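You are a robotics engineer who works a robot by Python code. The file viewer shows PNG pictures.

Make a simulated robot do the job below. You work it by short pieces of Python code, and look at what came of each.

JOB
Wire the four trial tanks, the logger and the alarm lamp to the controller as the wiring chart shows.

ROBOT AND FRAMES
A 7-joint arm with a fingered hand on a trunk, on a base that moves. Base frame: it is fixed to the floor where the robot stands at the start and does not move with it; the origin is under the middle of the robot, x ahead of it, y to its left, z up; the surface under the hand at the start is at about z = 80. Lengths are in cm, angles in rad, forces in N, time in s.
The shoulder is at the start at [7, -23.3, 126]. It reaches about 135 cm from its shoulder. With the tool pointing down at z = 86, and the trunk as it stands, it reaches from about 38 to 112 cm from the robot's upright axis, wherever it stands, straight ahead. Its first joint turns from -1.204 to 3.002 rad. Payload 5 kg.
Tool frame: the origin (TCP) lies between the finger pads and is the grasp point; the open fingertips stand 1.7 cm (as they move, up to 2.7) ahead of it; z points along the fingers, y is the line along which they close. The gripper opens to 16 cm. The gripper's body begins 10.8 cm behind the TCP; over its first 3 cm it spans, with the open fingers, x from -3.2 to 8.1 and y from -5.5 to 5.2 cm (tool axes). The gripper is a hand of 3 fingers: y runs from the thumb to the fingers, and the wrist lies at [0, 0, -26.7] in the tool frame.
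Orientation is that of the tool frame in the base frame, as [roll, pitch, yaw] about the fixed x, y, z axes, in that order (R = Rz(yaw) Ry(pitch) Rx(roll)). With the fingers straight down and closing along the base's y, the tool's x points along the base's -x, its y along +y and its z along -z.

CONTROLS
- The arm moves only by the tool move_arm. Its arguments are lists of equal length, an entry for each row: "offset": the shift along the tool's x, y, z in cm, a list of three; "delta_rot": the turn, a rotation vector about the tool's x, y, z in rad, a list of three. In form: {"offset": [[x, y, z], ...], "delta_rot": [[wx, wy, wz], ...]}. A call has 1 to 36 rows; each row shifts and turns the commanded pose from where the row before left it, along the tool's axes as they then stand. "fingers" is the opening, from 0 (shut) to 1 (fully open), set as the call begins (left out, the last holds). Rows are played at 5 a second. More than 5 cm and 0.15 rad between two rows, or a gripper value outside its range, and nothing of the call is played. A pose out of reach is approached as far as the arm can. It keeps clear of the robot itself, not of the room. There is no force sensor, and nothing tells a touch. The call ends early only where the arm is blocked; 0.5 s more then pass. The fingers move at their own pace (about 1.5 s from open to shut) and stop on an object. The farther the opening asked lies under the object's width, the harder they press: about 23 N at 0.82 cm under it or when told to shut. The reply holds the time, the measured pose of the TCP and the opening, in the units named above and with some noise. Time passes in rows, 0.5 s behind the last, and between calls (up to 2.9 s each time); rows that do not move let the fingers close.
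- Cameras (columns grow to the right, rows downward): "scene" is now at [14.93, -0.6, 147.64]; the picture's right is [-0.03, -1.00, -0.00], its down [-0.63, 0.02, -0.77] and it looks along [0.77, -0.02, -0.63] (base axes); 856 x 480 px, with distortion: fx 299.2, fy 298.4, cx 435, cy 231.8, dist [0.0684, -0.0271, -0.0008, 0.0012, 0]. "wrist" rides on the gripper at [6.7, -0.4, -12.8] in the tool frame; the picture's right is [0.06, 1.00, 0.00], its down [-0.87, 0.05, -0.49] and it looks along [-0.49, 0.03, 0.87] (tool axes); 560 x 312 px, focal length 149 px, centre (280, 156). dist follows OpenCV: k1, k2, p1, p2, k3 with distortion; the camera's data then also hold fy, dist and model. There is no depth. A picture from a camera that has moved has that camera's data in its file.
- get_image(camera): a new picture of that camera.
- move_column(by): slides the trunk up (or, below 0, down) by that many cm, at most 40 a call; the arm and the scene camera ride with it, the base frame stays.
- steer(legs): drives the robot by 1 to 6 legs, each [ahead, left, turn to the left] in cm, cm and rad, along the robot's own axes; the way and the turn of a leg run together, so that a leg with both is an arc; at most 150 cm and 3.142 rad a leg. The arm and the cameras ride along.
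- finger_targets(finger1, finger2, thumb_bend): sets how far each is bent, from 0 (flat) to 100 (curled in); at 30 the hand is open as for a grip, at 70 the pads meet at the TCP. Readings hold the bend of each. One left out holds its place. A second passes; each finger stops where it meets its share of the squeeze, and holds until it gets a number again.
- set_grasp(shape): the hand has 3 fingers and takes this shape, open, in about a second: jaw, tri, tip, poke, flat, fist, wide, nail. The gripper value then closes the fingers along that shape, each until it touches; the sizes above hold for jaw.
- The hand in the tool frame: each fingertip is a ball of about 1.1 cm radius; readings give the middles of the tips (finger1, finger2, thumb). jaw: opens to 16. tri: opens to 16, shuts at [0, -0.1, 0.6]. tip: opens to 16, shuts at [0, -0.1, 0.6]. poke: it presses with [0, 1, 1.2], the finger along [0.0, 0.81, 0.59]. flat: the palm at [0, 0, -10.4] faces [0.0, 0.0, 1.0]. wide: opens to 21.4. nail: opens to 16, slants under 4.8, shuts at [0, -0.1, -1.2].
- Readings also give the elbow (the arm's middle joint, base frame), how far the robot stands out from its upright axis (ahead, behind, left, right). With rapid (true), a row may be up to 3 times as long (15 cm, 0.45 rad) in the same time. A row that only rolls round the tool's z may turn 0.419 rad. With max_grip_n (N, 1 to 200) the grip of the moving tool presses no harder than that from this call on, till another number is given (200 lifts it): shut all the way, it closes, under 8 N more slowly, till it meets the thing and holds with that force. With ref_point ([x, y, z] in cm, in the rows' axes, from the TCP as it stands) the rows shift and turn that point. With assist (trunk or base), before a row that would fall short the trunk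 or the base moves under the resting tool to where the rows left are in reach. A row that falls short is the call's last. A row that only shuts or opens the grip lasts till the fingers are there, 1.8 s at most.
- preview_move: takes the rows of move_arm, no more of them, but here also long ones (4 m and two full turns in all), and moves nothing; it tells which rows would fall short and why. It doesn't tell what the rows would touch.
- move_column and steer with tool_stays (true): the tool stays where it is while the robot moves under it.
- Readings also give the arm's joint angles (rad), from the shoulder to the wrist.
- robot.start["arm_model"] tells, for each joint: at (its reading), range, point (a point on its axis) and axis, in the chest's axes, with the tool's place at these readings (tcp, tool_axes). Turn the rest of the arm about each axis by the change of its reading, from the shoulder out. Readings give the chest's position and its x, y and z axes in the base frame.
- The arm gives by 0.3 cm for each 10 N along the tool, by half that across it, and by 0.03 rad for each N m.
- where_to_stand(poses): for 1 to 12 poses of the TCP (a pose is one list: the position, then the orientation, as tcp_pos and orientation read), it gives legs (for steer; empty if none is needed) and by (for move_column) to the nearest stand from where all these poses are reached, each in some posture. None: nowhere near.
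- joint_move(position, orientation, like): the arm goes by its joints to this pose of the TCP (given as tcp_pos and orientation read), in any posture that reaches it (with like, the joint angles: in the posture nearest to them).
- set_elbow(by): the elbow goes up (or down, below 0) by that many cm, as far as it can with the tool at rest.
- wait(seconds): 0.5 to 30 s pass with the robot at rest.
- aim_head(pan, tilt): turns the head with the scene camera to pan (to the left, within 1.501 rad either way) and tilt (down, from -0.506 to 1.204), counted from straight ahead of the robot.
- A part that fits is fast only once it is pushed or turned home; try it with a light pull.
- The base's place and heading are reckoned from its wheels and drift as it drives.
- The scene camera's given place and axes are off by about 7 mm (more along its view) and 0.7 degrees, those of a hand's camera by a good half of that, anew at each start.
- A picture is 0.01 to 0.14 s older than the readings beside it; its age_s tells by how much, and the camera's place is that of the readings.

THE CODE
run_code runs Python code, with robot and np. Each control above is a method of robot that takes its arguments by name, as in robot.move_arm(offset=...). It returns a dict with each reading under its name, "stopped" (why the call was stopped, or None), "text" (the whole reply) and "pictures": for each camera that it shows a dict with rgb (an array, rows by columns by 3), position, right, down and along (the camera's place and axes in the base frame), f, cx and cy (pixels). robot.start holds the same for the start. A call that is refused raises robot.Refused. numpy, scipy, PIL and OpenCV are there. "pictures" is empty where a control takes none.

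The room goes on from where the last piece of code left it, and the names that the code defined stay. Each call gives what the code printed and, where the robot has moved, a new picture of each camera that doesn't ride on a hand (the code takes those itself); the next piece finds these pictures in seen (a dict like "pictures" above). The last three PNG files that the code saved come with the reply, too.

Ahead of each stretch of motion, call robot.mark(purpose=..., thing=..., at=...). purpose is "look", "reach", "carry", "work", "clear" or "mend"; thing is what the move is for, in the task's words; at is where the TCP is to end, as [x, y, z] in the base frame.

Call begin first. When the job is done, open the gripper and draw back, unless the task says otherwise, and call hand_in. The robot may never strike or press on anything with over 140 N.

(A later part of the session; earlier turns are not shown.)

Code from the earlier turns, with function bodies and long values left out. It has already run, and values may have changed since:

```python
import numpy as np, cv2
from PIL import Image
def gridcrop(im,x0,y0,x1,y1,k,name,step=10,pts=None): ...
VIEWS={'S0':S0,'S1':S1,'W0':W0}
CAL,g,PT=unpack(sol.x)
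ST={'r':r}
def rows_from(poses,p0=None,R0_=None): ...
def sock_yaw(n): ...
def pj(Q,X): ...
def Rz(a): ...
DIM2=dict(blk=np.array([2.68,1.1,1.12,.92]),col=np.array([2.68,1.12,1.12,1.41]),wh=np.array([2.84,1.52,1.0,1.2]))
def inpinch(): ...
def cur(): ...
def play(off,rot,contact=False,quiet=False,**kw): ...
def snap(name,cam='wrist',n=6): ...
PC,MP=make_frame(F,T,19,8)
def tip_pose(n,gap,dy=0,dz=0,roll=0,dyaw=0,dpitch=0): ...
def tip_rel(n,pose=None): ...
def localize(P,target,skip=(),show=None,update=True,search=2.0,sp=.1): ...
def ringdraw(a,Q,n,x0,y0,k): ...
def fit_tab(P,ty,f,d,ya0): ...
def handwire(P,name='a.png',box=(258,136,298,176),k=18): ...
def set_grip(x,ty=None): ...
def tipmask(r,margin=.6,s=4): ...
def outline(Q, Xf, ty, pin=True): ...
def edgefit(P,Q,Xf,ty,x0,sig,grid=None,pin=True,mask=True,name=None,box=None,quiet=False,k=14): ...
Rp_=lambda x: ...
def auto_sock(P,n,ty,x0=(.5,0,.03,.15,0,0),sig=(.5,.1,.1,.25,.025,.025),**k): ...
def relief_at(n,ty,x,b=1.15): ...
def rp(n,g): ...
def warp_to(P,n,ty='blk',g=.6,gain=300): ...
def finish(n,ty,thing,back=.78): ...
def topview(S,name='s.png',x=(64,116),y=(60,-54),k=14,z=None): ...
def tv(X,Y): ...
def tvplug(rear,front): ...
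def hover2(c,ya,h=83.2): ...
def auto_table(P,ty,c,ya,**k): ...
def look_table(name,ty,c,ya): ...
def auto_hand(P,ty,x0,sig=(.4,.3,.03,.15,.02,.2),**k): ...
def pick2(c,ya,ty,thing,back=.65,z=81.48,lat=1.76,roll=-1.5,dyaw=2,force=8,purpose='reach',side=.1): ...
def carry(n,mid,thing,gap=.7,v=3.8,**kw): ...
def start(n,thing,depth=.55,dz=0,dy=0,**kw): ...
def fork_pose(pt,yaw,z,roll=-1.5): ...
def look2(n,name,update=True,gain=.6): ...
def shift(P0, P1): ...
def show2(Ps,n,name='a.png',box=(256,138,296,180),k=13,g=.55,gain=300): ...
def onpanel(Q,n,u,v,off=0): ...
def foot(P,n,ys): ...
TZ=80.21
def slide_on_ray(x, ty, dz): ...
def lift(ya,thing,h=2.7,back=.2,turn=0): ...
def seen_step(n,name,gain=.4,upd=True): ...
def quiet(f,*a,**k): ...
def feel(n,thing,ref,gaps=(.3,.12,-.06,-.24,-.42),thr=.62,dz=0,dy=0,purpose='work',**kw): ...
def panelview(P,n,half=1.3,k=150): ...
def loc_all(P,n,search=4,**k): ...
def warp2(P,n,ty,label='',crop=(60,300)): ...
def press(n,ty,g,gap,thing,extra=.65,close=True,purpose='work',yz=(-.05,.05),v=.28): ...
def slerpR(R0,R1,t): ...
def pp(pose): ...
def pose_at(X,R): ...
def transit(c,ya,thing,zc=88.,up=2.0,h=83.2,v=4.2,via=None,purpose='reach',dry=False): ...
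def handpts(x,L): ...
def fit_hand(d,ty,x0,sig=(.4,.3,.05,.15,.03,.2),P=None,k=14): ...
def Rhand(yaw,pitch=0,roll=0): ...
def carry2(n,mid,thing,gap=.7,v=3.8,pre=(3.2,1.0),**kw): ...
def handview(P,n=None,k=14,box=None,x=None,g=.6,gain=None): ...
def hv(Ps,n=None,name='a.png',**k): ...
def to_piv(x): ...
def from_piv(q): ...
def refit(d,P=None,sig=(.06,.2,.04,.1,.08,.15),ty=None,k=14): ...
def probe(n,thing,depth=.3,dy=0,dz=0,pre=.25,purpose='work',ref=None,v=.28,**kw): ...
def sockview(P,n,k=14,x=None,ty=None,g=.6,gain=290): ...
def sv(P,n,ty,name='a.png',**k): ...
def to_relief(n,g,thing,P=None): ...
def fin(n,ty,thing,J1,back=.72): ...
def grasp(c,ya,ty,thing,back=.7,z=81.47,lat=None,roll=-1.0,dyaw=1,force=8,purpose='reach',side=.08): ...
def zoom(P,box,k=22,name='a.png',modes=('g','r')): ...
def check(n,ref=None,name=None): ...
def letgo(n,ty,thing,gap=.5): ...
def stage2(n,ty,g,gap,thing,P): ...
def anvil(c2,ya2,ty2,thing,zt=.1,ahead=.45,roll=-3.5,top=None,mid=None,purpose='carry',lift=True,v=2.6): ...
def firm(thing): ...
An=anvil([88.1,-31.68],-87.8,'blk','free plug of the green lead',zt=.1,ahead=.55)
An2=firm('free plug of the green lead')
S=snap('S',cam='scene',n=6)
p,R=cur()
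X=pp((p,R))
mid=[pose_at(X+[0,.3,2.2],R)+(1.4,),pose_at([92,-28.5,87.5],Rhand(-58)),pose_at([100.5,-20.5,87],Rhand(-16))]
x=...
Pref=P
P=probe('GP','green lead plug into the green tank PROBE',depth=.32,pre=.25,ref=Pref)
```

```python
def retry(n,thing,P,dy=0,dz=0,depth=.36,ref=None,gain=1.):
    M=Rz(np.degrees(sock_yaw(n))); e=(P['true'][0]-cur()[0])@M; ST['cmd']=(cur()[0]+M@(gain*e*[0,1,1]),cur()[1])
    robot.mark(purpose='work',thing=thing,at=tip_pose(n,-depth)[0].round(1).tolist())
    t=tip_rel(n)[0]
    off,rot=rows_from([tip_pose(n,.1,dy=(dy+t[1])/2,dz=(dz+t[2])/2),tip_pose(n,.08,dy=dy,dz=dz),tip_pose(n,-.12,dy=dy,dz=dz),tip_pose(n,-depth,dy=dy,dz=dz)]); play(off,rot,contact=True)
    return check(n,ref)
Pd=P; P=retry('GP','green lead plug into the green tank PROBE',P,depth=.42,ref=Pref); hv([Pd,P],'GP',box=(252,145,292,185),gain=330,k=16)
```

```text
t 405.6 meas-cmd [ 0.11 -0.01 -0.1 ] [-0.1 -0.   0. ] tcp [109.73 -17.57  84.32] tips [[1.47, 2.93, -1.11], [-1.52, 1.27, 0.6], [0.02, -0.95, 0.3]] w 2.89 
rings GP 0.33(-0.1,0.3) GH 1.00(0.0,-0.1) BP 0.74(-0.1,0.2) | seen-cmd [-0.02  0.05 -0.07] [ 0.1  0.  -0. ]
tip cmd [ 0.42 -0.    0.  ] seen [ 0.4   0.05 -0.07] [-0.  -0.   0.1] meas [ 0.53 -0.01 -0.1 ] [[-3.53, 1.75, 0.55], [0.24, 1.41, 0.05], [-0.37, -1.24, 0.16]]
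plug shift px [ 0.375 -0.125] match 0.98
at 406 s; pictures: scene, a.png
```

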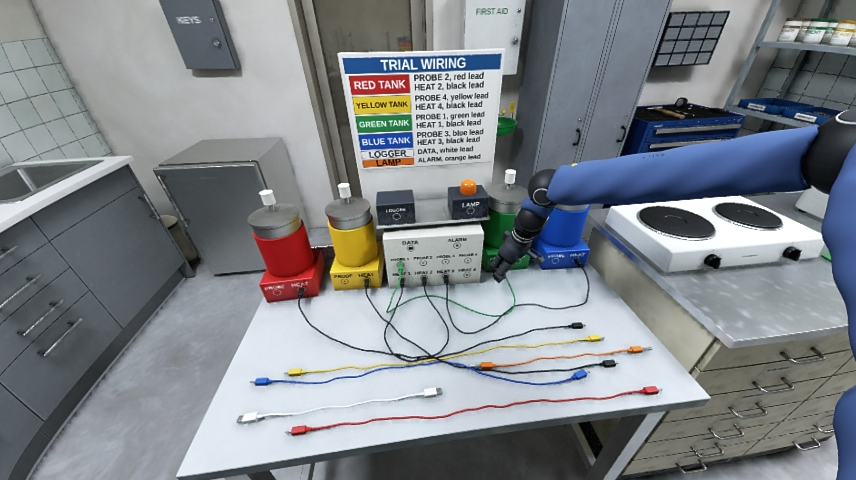

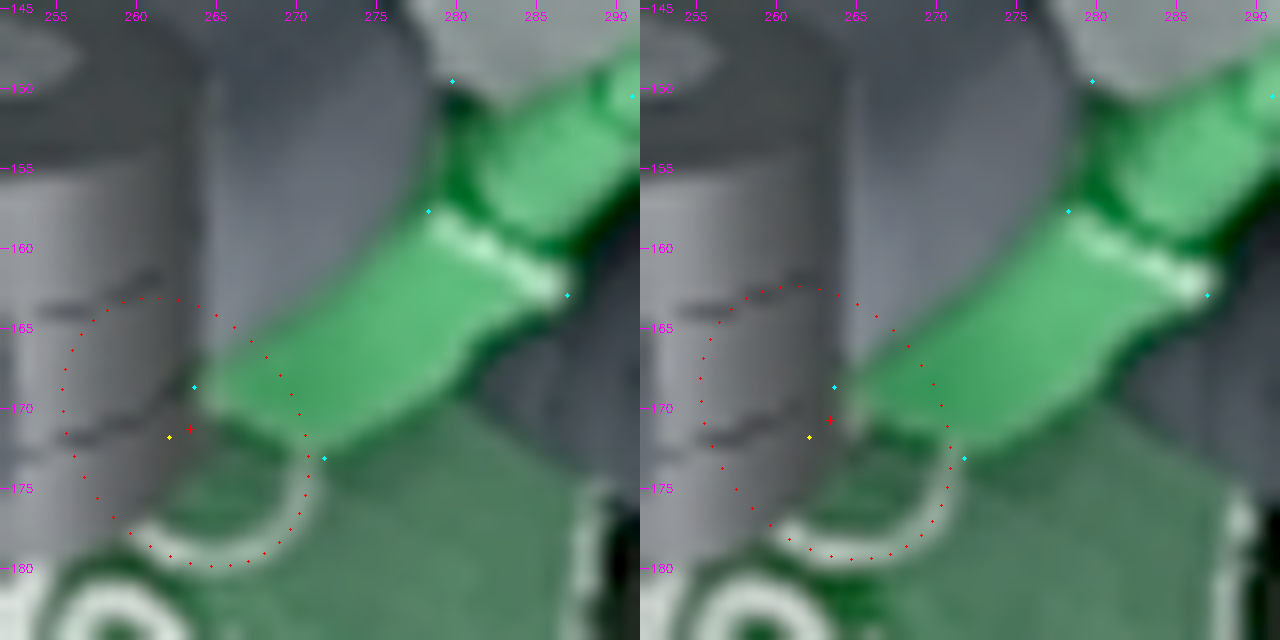

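```python
def deeper(n,ty,thing,depth,P,ref,minseen,gain=.4):
    M=Rz(np.degrees(sock_yaw(n))); e=(P['true'][0]-cur()[0])@M; ST['cmd']=(cur()[0]+M@(gain*e*[0,1,1]),cur()[1])
    P1=probe(n,thing,depth=depth,pre=None,ref=ref); s=tip_rel(n,P1['true'])[0]
    if s[0]>minseen: return letgo(n,ty,thing,gap=DIM2[ty][3]-s[0]+.1)
    hv([P,P1],n,gain=330); print('NOT released'); return P1
P=deeper('GP','col','the green lead plug in the green tank PROBE',1.05,P,Pref,.7)
```

```text
t 406.4 meas-cmd [ 0.05 -0.11 -0.04] [-0.2  0.  -0. ] tcp [110.36 -17.57  84.32] tips [[1.47, 2.93, -1.11], [-1.54, 1.41, 0.73], [0.02, -0.95, 0.3]] w 2.82 
rings GP 0.29(-0.1,0.3) GH 1.00(0.0,-0.1) | seen-cmd [-0.17  0.   -0.  ] [ 0.1  0.  -0.1]
tip cmd [ 1.05 -0.    0.  ] seen [ 0.88 -0.   -0.  ] [-0.1 -0.   0.1] meas [ 1.1  -0.11 -0.04] [[-3.53, 1.75, 0.55], [0.25, 1.54, -0.08], [-0.37, -1.24, 0.16]]
plug shift px [ 0.875 -0.125] match 0.98
t 407.7 bend [65.0, 65.0, 68.0] tips [[1.47, 2.93, -1.11], [-1.53, 2.09, 0.59], [0.02, -1.75, 0.49]] d 4.14 
rings GP 0.39(-0.1,0.3) GH 1.00(0.0,-0.0) | seen-cmd [0.01 0.   0.03] [ 0.1 -0.  -0.1]
[-2.53 -0.23 -0.05] [-2.52 -0.23 -0.01] [[-3.53, 1.75, 0.55], [-0.06, 2.16, -0.04], [-0.0, -1.98, 0.08]]
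at 408 s; pictures: scene, a.png
```

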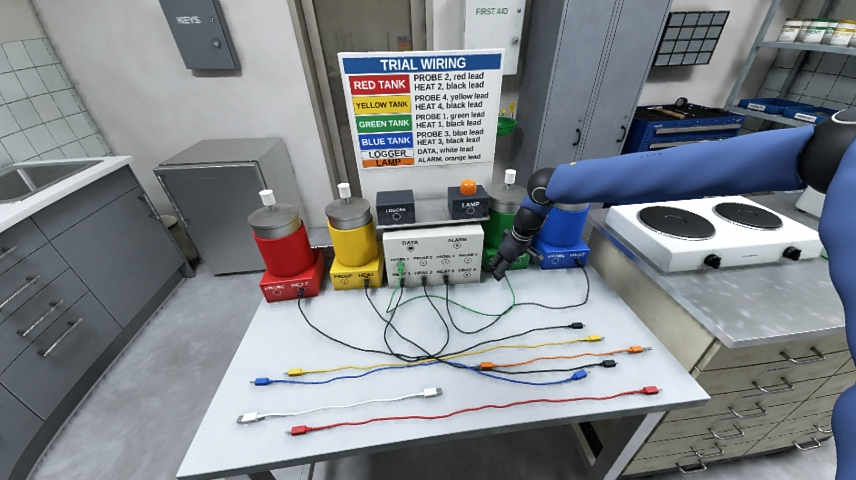

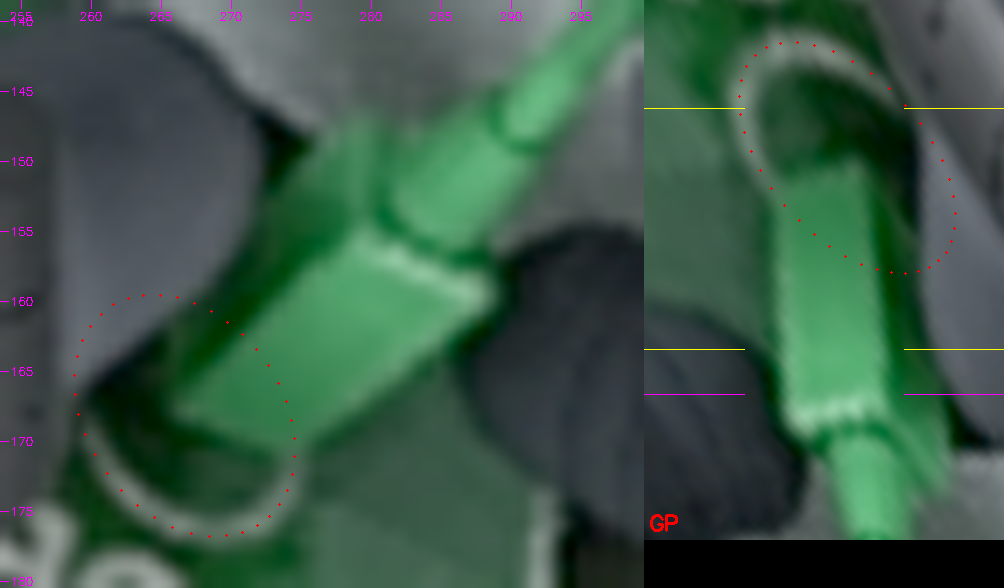

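```python
J1=stage2('GP','col',[-4.53,-.27,0],.7,'the green lead plug in the green tank PROBE',P)
```

```text
t 409.0 meas-cmd [ 0.15 -0.09 -0.07] [ 0.1 -0.1  0.1] tcp [108.33 -17.39  84.21] tips [[1.47, 2.93, -1.11], [-1.53, 2.09, 0.59], [0.0, -1.62, 0.45]] w 3.47 
rings GP 0.42(0.1,0.4) GH 0.67(-0.2,-0.6) BP 1.00(0.8,0.0) | seen-cmd [-0.05 -0.02 -0.04] [ 0.1  0.  -0. ]
[-4.56 -0.14 -0.23] [[-3.53, 1.75, 0.55], [-0.06, 2.16, -0.04], [-0.05, -1.85, 0.11]]
t 410.1 bend [65.0, 71.0, 69.0] tips [[1.47, 2.93, -1.11], [-1.42, 0.8, 0.42], [-0.03, -1.02, 0.41]] d 2.29 
rings GP 0.41(0.1,0.3) GH 0.74(-0.1,-0.4) BP 1.00(0.3,0.3) | seen-cmd [-0.02  0.07 -0.04] [0.1 0.  0. ]
t 412.0 meas-cmd [-0.24  0.05 -0.04] [-0.1  0.1  0.2] tcp [109.74 -17.18  84.26] tips [[1.47, 2.93, -1.11], [-1.5, 0.75, 0.5], [-0.04, -0.99, 0.38]] w 2.87 
rings GP 0.29(0.3,0.3) GH 1.00(-0.1,-0.1) BP 1.00(0.3,0.6) | seen-cmd [-0.41  0.09 -0.07] [0.1 0.  0.1]
[[-3.53, 1.75, 0.55], [0.38, 0.92, 0.21], [-0.27, -1.26, 0.1]] [-3.13  0.09 -0.15] [-3.54  0.18 -0.22]
at 412 s; pictures: scene, b.png
```

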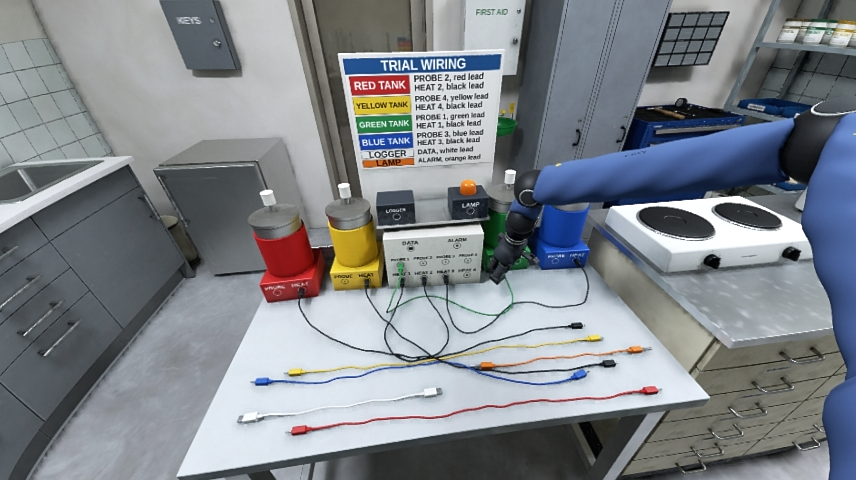

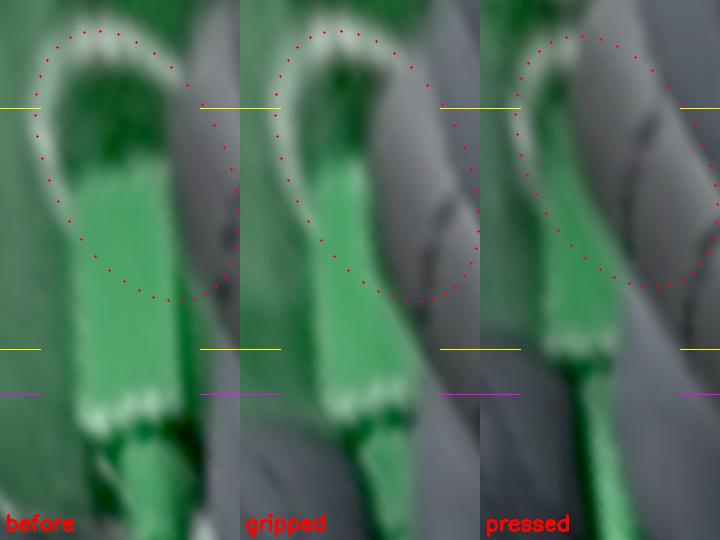

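```python
J3=fin('GP','col','green lead plug in the green tank PROBE',J1,back=.75)
```

```text
t 413.1 meas-cmd [ 0.37 -0.09 -0.12] [-0.  -0.2  0. ] tcp [108.99 -17.18  84.26] tips [[1.47, 2.93, -1.11], [-1.56, 0.94, 0.22], [-0.01, -0.86, 0.38]] w 2.86 
rings GP 0.31(0.0,0.2) GH 1.00(-0.0,-0.1) BP 1.00(0.5,0.5) | seen-cmd [ 0.12 -0.01 -0.06] [ 0.1 -0.   0. ]
t 414.2 bend [65.0, 65.0, 69.0] tips [[1.47, 2.93, -1.11], [-1.5, 2.13, 0.61], [0.04, -1.43, 0.48]] d 3.88 
rings GP 0.36(0.0,0.4) GH 1.00(-0.0,-0.1) BP 1.00(0.3,0.3) | seen-cmd [-0.04 -0.03 -0.05] [ 0.1  0.  -0. ]
at 414 s; pictures: scene, b.png, s.png
```

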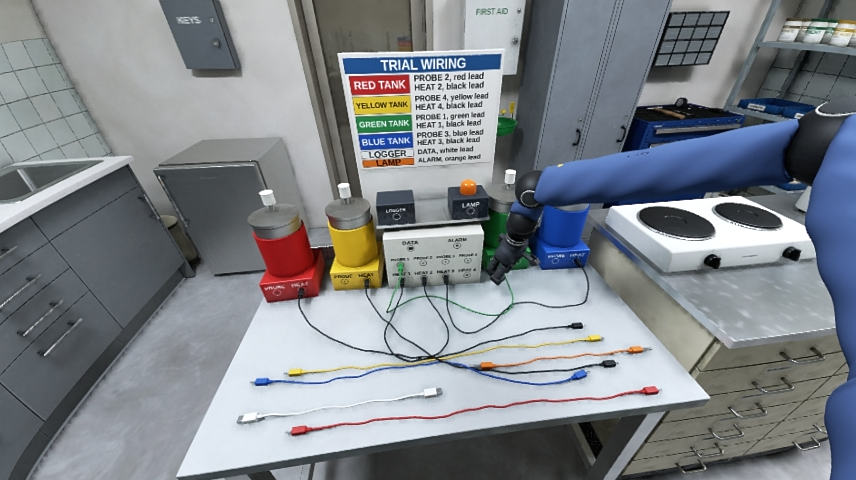

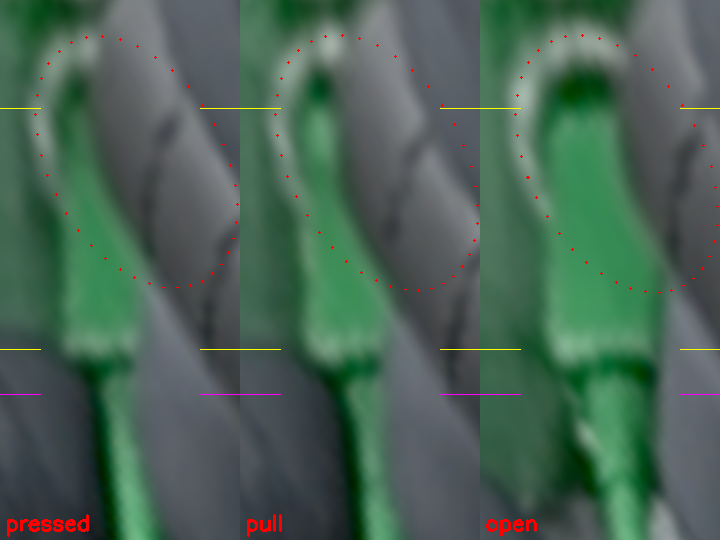

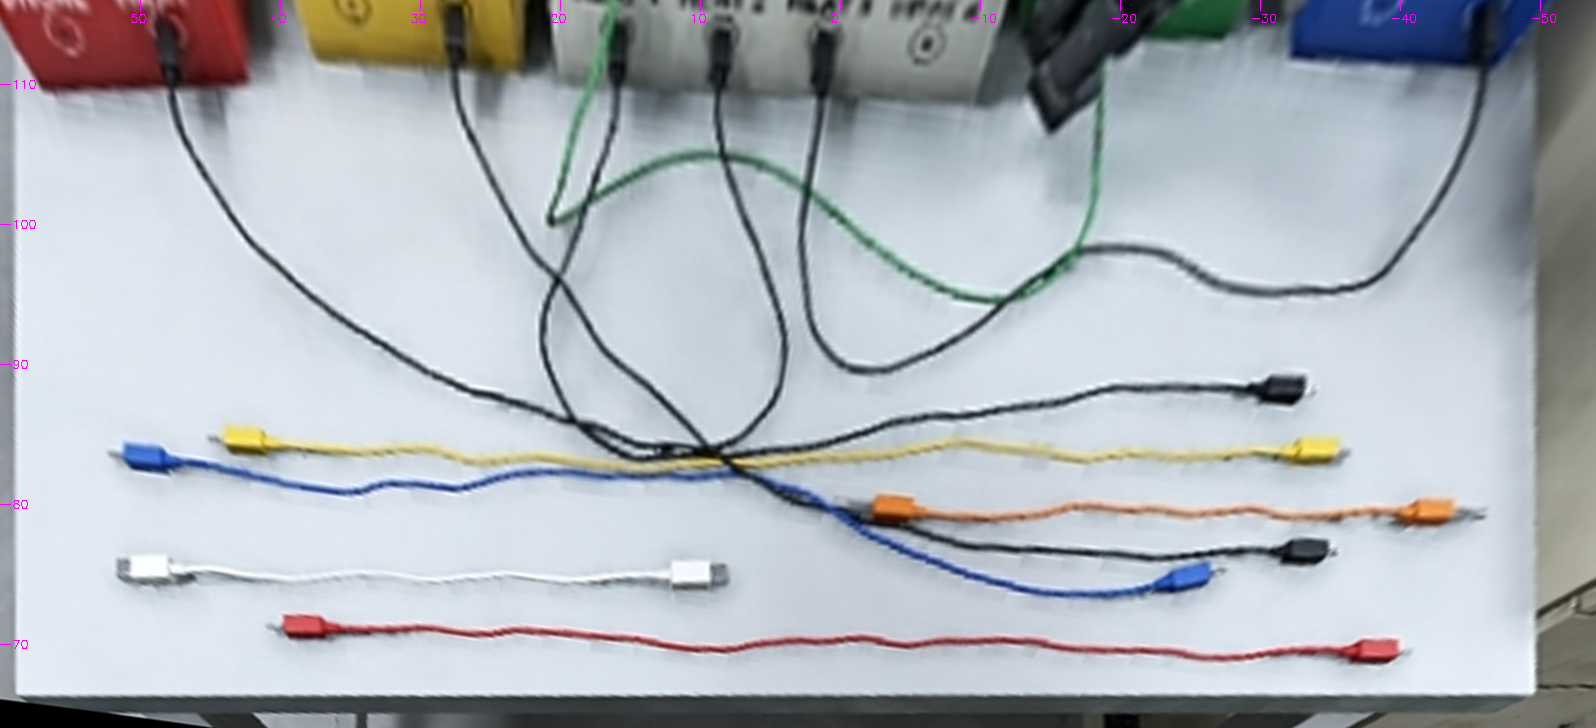

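```python
c=np.array([88.15,-31.6,TZ+.5]); ya=-88
if transit(c,ya,'free plug of the green heat lead',zc=88):
    P,c,ya=look_table('Kh','blk',c,ya); print(inpinch().tolist())
    c2,ya2=auto_table(P,'col',[83.75,-34.0],-89); Image.fromarray(P['fitim']).save('c.png')
```

```text
16 rows
t 417.9 meas-cmd [ 0.2  -0.01 -0.04] [-0.  -0.2 -0. ] tcp [ 87.4  -30.33  83.4 ] tips [[1.47, 2.93, -1.11], [-1.5, 2.13, 0.61], [0.04, -1.43, 0.48]] w 3.32 
edges 61/74 rms 0.38 plug [ 88.13 -31.53] yaw -92.6 sd [0.014 0.036 0.011]
[[-3.53, 1.75, 0.55], [-0.09, 2.19, -0.07], [-0.14, -1.69, 0.04]]
edges 44/79 rms 0.31 plug [ 83.66 -33.81] yaw -90.7 sd [0.017 0.117 0.012]
at 418 s; pictures: scene, a.png, c.png
```

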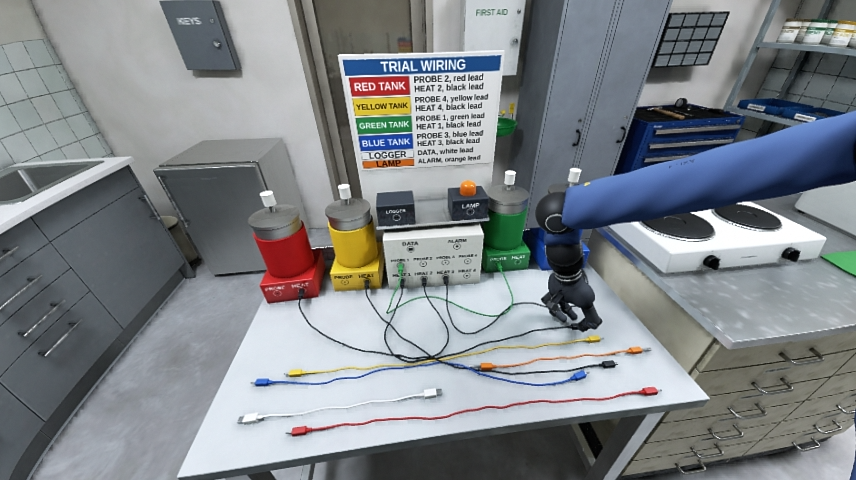

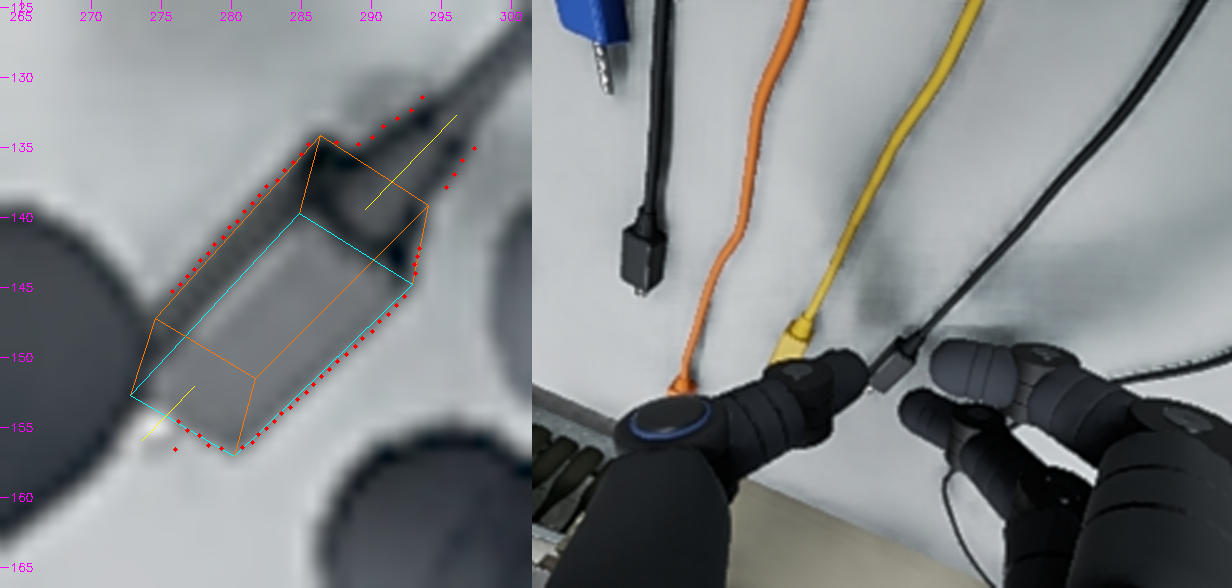

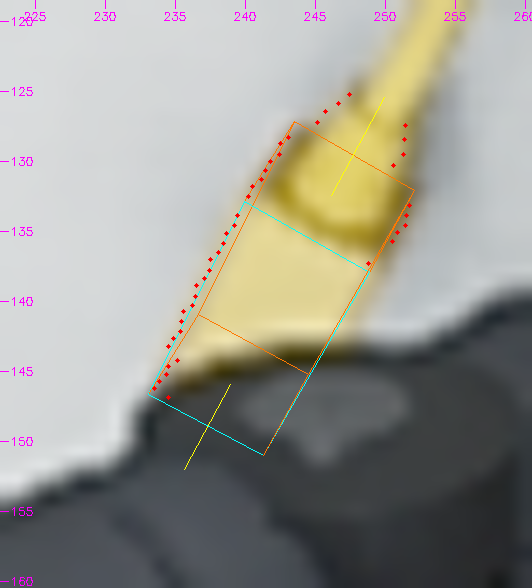

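```python
A,B,x=grasp(c,ya,'blk','free plug of the green heat lead',back=.66,z=81.5,roll=-1)
```

```text
t 419.3 meas-cmd [ 0.03  0.01 -0.05] [-0.1 -0.3  0.1] tcp [ 87.72 -30.17  81.78] tips [[1.47, 2.93, -1.11], [-1.54, 1.98, 0.56], [0.04, -1.43, 0.48]] w 3.32 
tips z [81.919 81.378 81.461]
t 420.4 bend [65.0, 69.0, 69.0] tips [[1.47, 2.93, -1.11], [-1.46, 1.3, 0.37], [0.04, -1.43, 0.48]] d 3.12 
hand z [81.78 81.7  81.7 ] plug z in pinch -0.68 [[-3.53, 1.75, 0.55], [0.1, 1.41, 0.25], [-0.14, -1.69, 0.04]]
edges 35/73 rms 0.24 in hand [ 0.76 -0.04 -0.68] [-3.1  0.4  2.5] sd [0.05 0.02 0.03] [0.8 1.1 3.3]
tip in pinch [ 3.01 -0.16 -0.66]
at 420 s; pictures: scene, a.png
```

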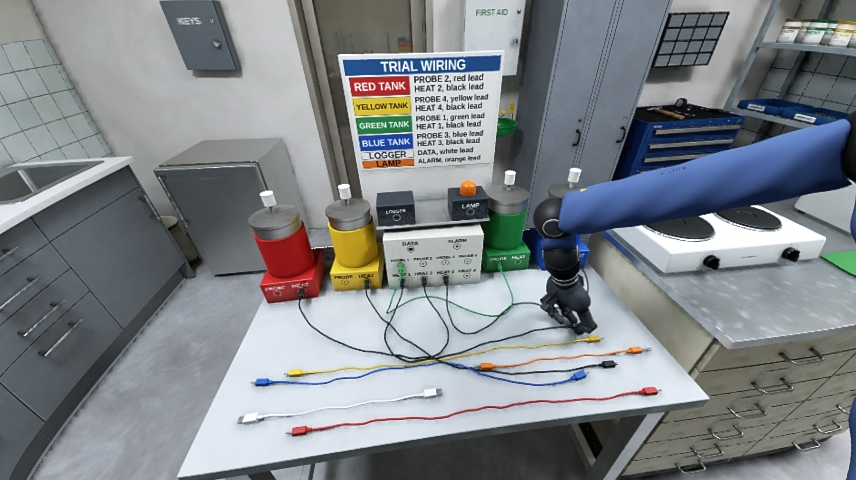

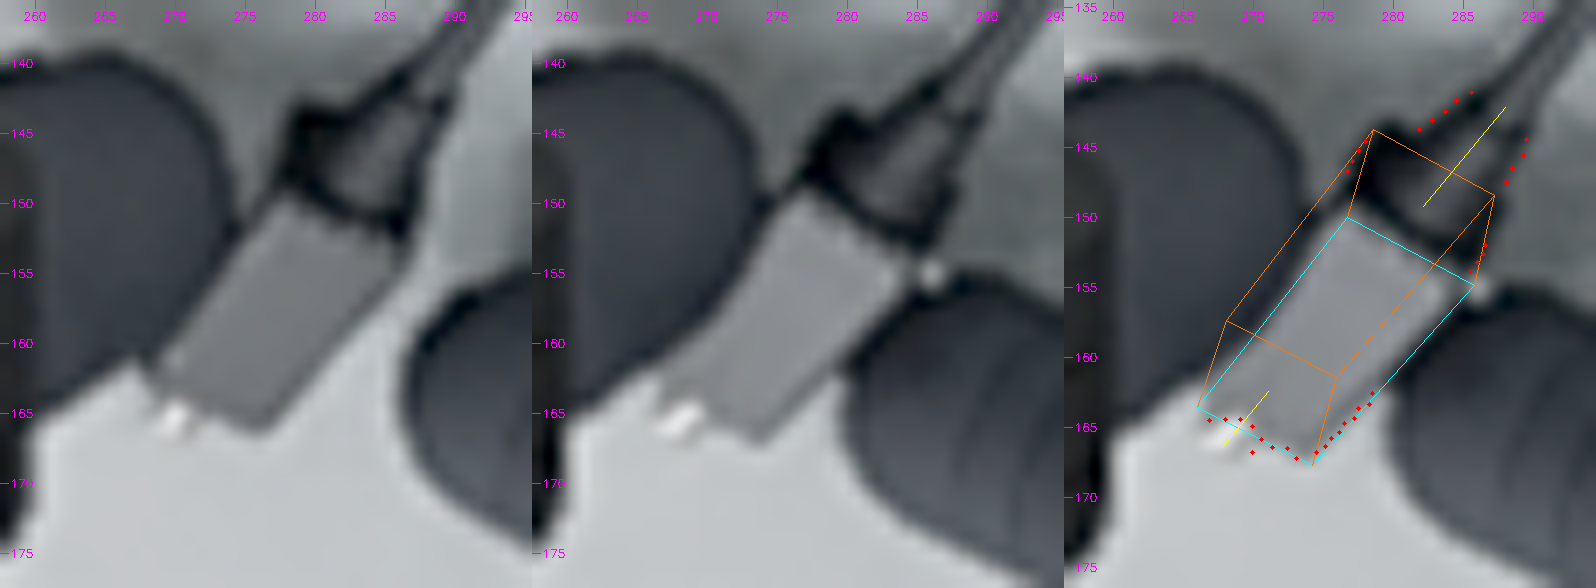

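```python
def lift2(thing,h=1.9):
    p0,R0=cur(); X0=pp((p0,R0)); b=-(R0@MP)[:,0]*[1,1,0]
    robot.mark(purpose='carry',thing=thing,at=(p0+[0,0,h]).round(1).tolist())
    off,rot=rows_from([(p0+.15*z*b+[0,0,z],R0) for z in np.array([.16,.45,.8,1])*h]); play(off,rot,quiet=True)
    C=snap('g2',n=6); d=shift(VIEWS['g1'],C); return C,np.linalg.norm(d)<2.5
C0,ok=lift2('free plug of the green heat lead'); hv([B,C0],box=(256,138,298,180),gain=300,name='b.png')
if ok and np.linalg.norm(np.diff(np.array(ST['r']['fingertips'])[1:],axis=0))>2.85:
    An=anvil([83.68,-33.85],-90.3,'col','free plug of the green heat lead',zt=.08,ahead=.3,lift=False); hv([An],box=(254,138,300,184),gain=300)
```

```text
plug shift px [0.    0.625] match 0.79
t 423.3 meas-cmd [-0.02  0.    0.08] [ 0.   0.3 -0.1] tcp [ 83.34 -32.6   82.05] tips [[1.47, 2.93, -1.11], [-1.48, 1.17, 0.33], [0.06, -1.51, 0.5]] w 3.36 
plug z in pinch 0.10 [[-3.53, 1.75, 0.55], [0.15, 1.3, 0.31], [-0.13, -1.77, 0.03]] lag 0.03
tip in pinch [ 3.01 -0.16  0.1 ]
at 423 s; pictures: scene, b.png, a.png
```

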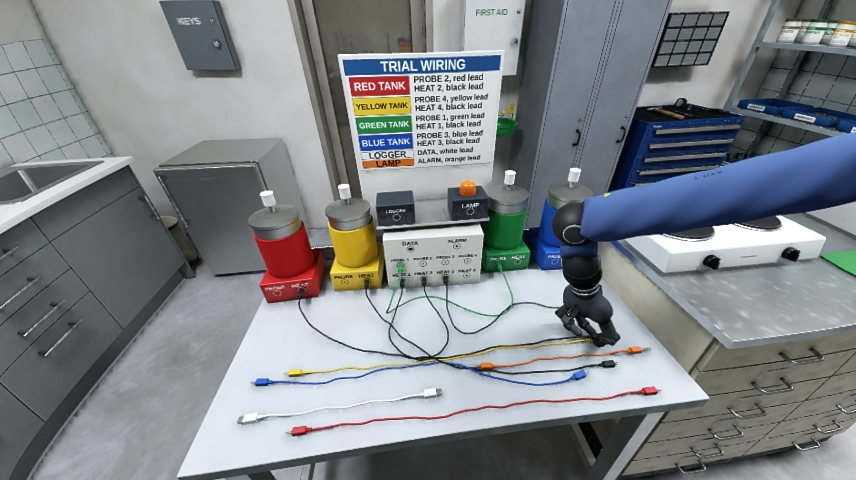

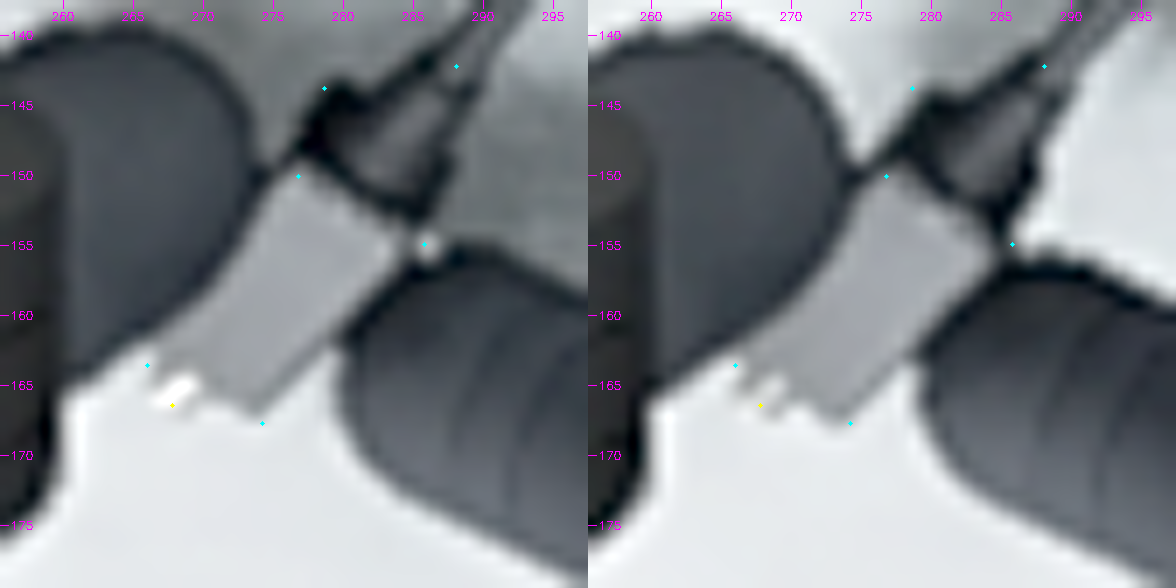

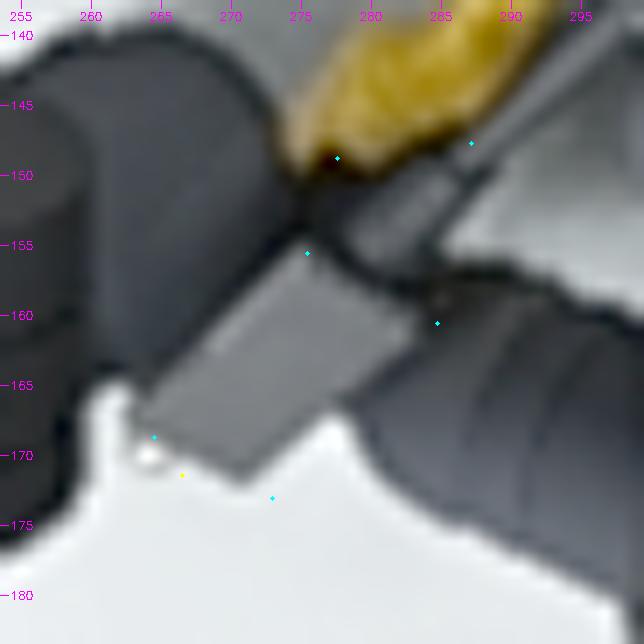

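```python
An2=firm('free plug of the green heat lead'); hv([An,An2],box=(254,142,296,182),gain=300,k=16)
```

```text
t 425.5 bend [65.0, 71.0, 69.0] tips [[1.47, 2.93, -1.11], [-1.47, 0.83, 0.42], [0.0, -1.6, 0.65]] d 2.85 
[[-3.53, 1.75, 0.55], [0.3, 0.98, 0.27], [0.01, -1.83, -0.08]]
at 426 s; pictures: scene, a.png
```

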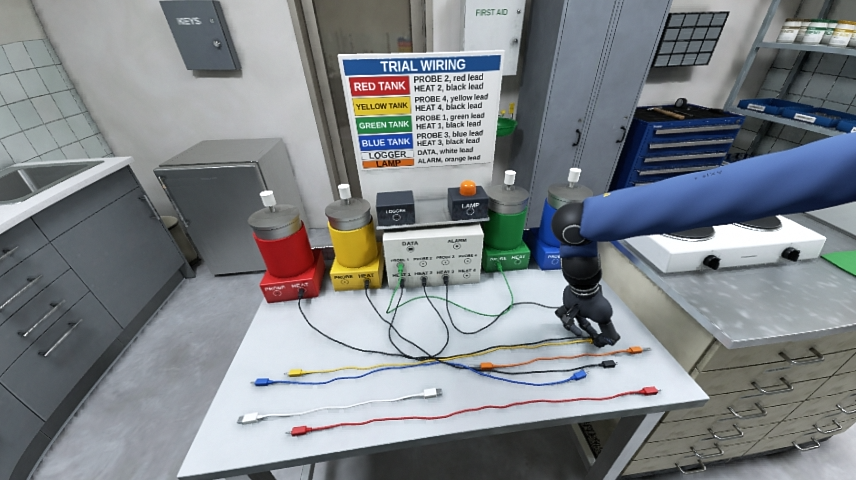

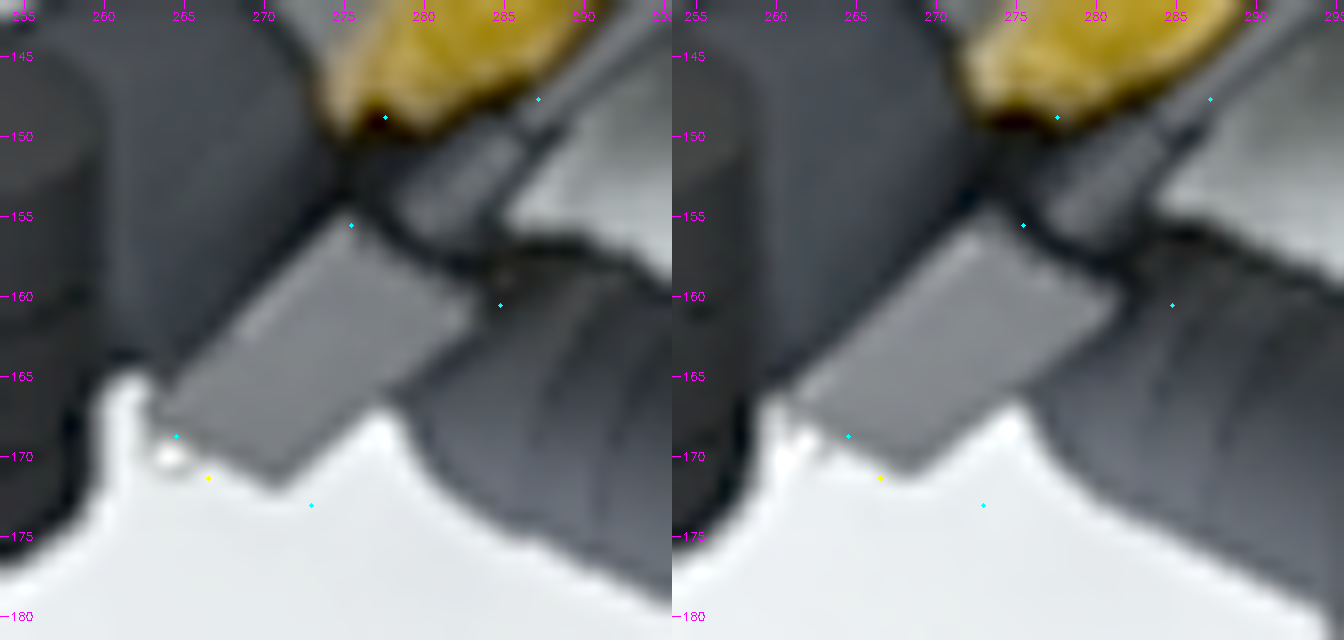

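```python
x=fit_hand({(-1,-1,1):(273.2,154.1),(-1,1,1):(282,160.3),(1,1,1):(268.3,171.7),(1,-1,1):(260.3,166.5),'r':(285.6,148.3)},'blk',[.8,-.4,.07,-.15,0,.1],sig=(.3,.3,.04,.2,.015,.2),P=An2); set_grip(x)
p,R=cur(); X=pp((p,R))
mid=[pose_at(X+[0,.3,2.1],R)+(1.4,),pose_at([89,-30,86.8],Rhand(-60)),pose_at([99.5,-25,86.5],Rhand(-18))]
P=carry2('GH',mid,'green heat lead plug to the green tank HEAT',pre=(3.0,.7)); P=snap('GHb',n=16); localize(P,'GH',update=False); hv([An2,P],'GH',box=(252,143,294,179),gain=330,k=20); print(inpinch().tolist())
```

```text
in hand [ 0.84 -0.4   0.06] [-9.1 -0.2  7.1] sd [0.05 0.03 0.04] [0.8 0.7 2.8] res [ 0.   0.2 -0.2  0.2 -0.1  0.1  0.  -0.   0.2 -0.4]
tip in pinch [ 3.07 -0.75  0.06]
17 rows
t 429.4 meas-cmd [ 0.09  0.02 -0.06] [-0.2  0.1 -0.1] tcp [109.06 -24.03  84.25] tips [[1.47, 2.93, -1.11], [-1.49, 1.02, 0.6], [-0.01, -1.25, 0.45]] w 3.22 
rings GH 0.40(0.1,0.1) BP 1.00(-0.2,-0.6) | seen-cmd [-0.13  0.12  0.06] [ 0. -0.  0.]
tip [-0.75  0.14 -0.  ] [-0.  -0.1 -0.1]
rings GH 0.36(0.0,0.0) BP 1.00(0.0,-0.4) | seen-cmd [-0.02 -0.01  0.02] [ 0.  0. -0.]
[[-3.53, 1.75, 0.55], [0.31, 1.16, 0.08], [-0.18, -1.51, 0.06]]
at 434 s; pictures: scene, a.png
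```

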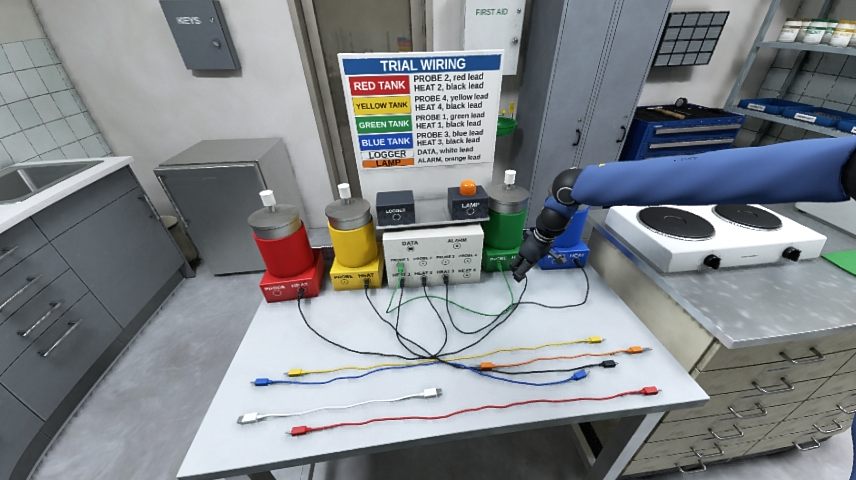

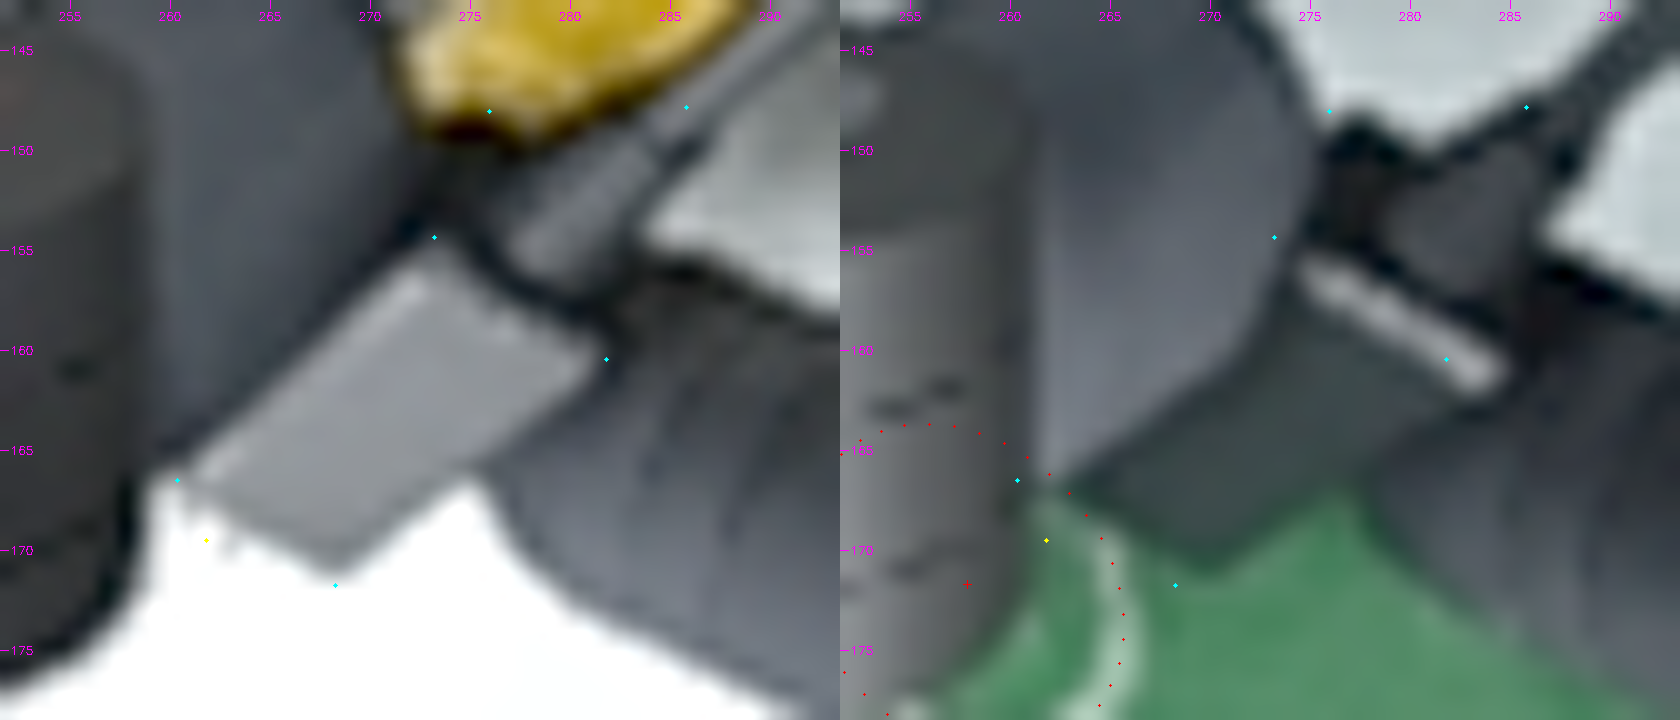

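```python
P=snap('GHb',n=16); localize(P,'GH',update=True)
x=refit({(-1,-1,1):(274.8,155.1),(-1,1,1):(284.5,161.2),(1,1,1):(270,171.7),(1,-1,1):(262.2,166.6),(-1,-1,-1):(277.3,148.1),'r':(287.4,148.3)},P,sig=(.1,.25,.04,.1,.08,.15)); set_grip(x); print(tip_rel('GH')); hv([P],'GH',box=(252,143,294,179),gain=330,k=16,name='b.png')
Pref=P; P=probe('GH','green heat lead plug into the green tank HEAT',depth=.3,pre=.25,ref=Pref); hv([Pref,P],'GH',box=(252,143,292,183),gain=380,k=16)
```

```text
rings GH 0.40(0.0,0.0) BP 1.00(0.0,-0.4) | seen-cmd [-0.03 -0.01  0.02] [ 0.  0. -0.]
in hand [ 0.78 -0.23  0.04] [-9.1 -1.6  3.7] piv change [-0.07  0.15 -0.  ] sd [0.05 0.03 0.04] [0.8 1.  2.2] res [ 0.3  0.  -0.7 -0.4  0.2 -0.1 -0.1  0.2  0.1  0.2  0.2  0.1]
tip in pinch [ 3.   -0.58 -0.02]
(array([-0.87,  0.29, -0.06]), array([ 0. , -1.5, -0.1]))
t 441.6 meas-cmd [ 0.03 -0.04 -0.21] [ 0.2  0.  -0. ] tcp [110.05 -24.21  84.29] tips [[1.47, 2.93, -1.11], [-1.56, 1.08, 0.5], [0.02, -1.3, 0.41]] w 3.17 
rings GH 0.36(-0.0,0.0) BP 1.00(0.2,-0.6) | seen-cmd [-0.13 -0.03 -0.08] [ 0.  0. -0.]
tip cmd [ 0.3 -0.   0. ] seen [ 0.17 -0.04 -0.08] [-0. -0.  0.] meas [ 0.36 -0.11 -0.12] [[-3.53, 1.75, 0.55], [0.31, 1.25, 0.19], [-0.2, -1.56, 0.1]]
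plug shift px [0.125 0.   ] match 0.99
at 444 s; pictures: scene, b.png, a.png
```

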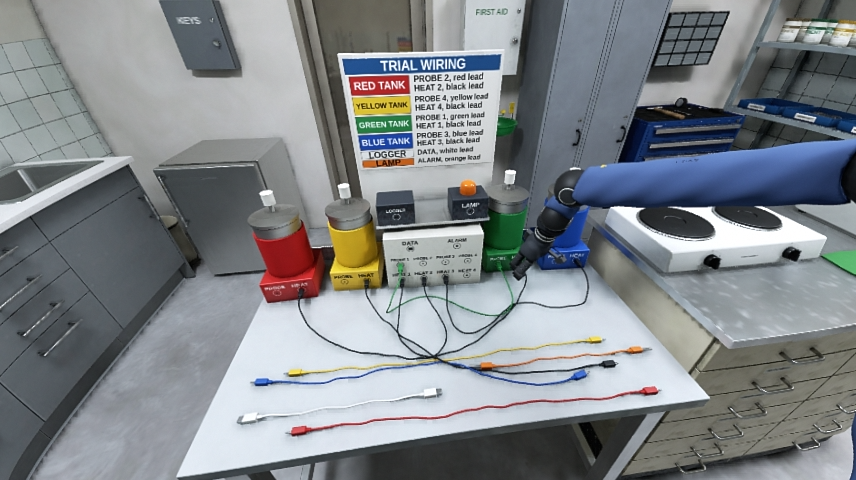

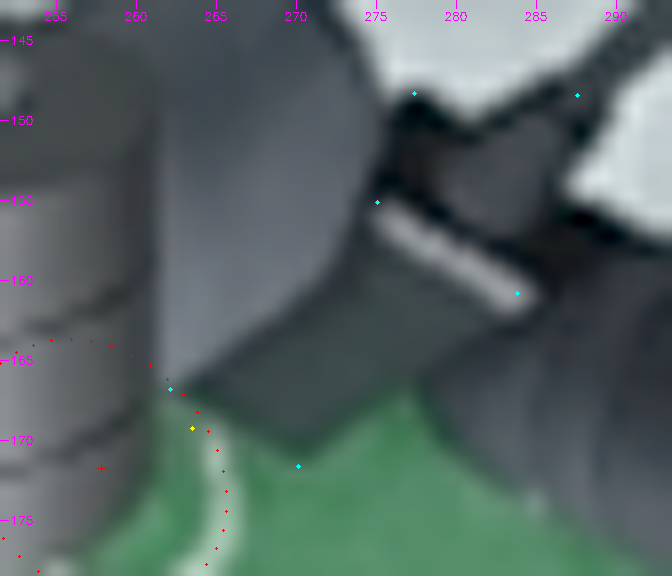

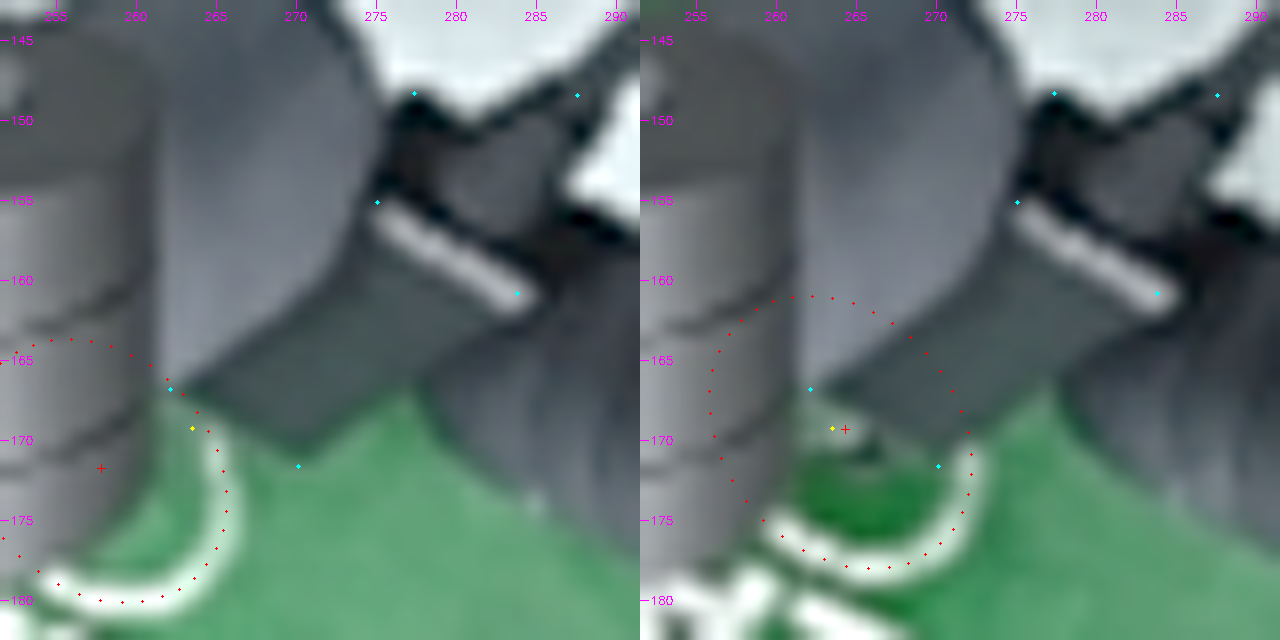

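```python
def rimview(P,n,name='a.png',gain=400):
    c0=pj(P['Q'],PT[n])[0].round().astype(int); box=(c0[0]-10,c0[1]-10,c0[0]+12,c0[1]+10); k=30
    a=gridcrop(np.clip((P['rgb']/255.)**.6*gain,0,255).astype(np.uint8),*box,k,None,step=5); ringdraw(a,P['Q'],n,box[0],box[1],k)
    ey=Rz(np.degrees(sock_yaw(n)))[:,1]
    for th in np.linspace(0,6.28,24):
        p=pj(P['Q'],PT[n]+.3*(np.cos(th)*ey+np.sin(th)*np.array([0,0,1.])))[0]; cv2.circle(a,(int((p[0]-box[0]+.5)*k),int((p[1]-box[1]+.5)*k)),2,(255,255,0),-1)
    Image.fromarray(np.hstack([a,cv2.resize(panelview(P,n),(600,600))])).save(name)
P=check('GH',Pref); rimview(P,'GH')
```

```text
rings GH 0.35(-0.0,0.0) BP 1.00(0.2,-0.6) | seen-cmd [-0.13 -0.03 -0.08] [ 0.  0. -0.]
tip cmd [ 0.3 -0.   0. ] seen [ 0.17 -0.04 -0.08] [-0. -0.  0.] meas [ 0.36 -0.11 -0.12] [[-3.53, 1.75, 0.55], [0.31, 1.25, 0.19], [-0.2, -1.56, 0.1]]
plug shift px [0.125 0.   ] match 0.98
at 451 s; pictures: a.png
```

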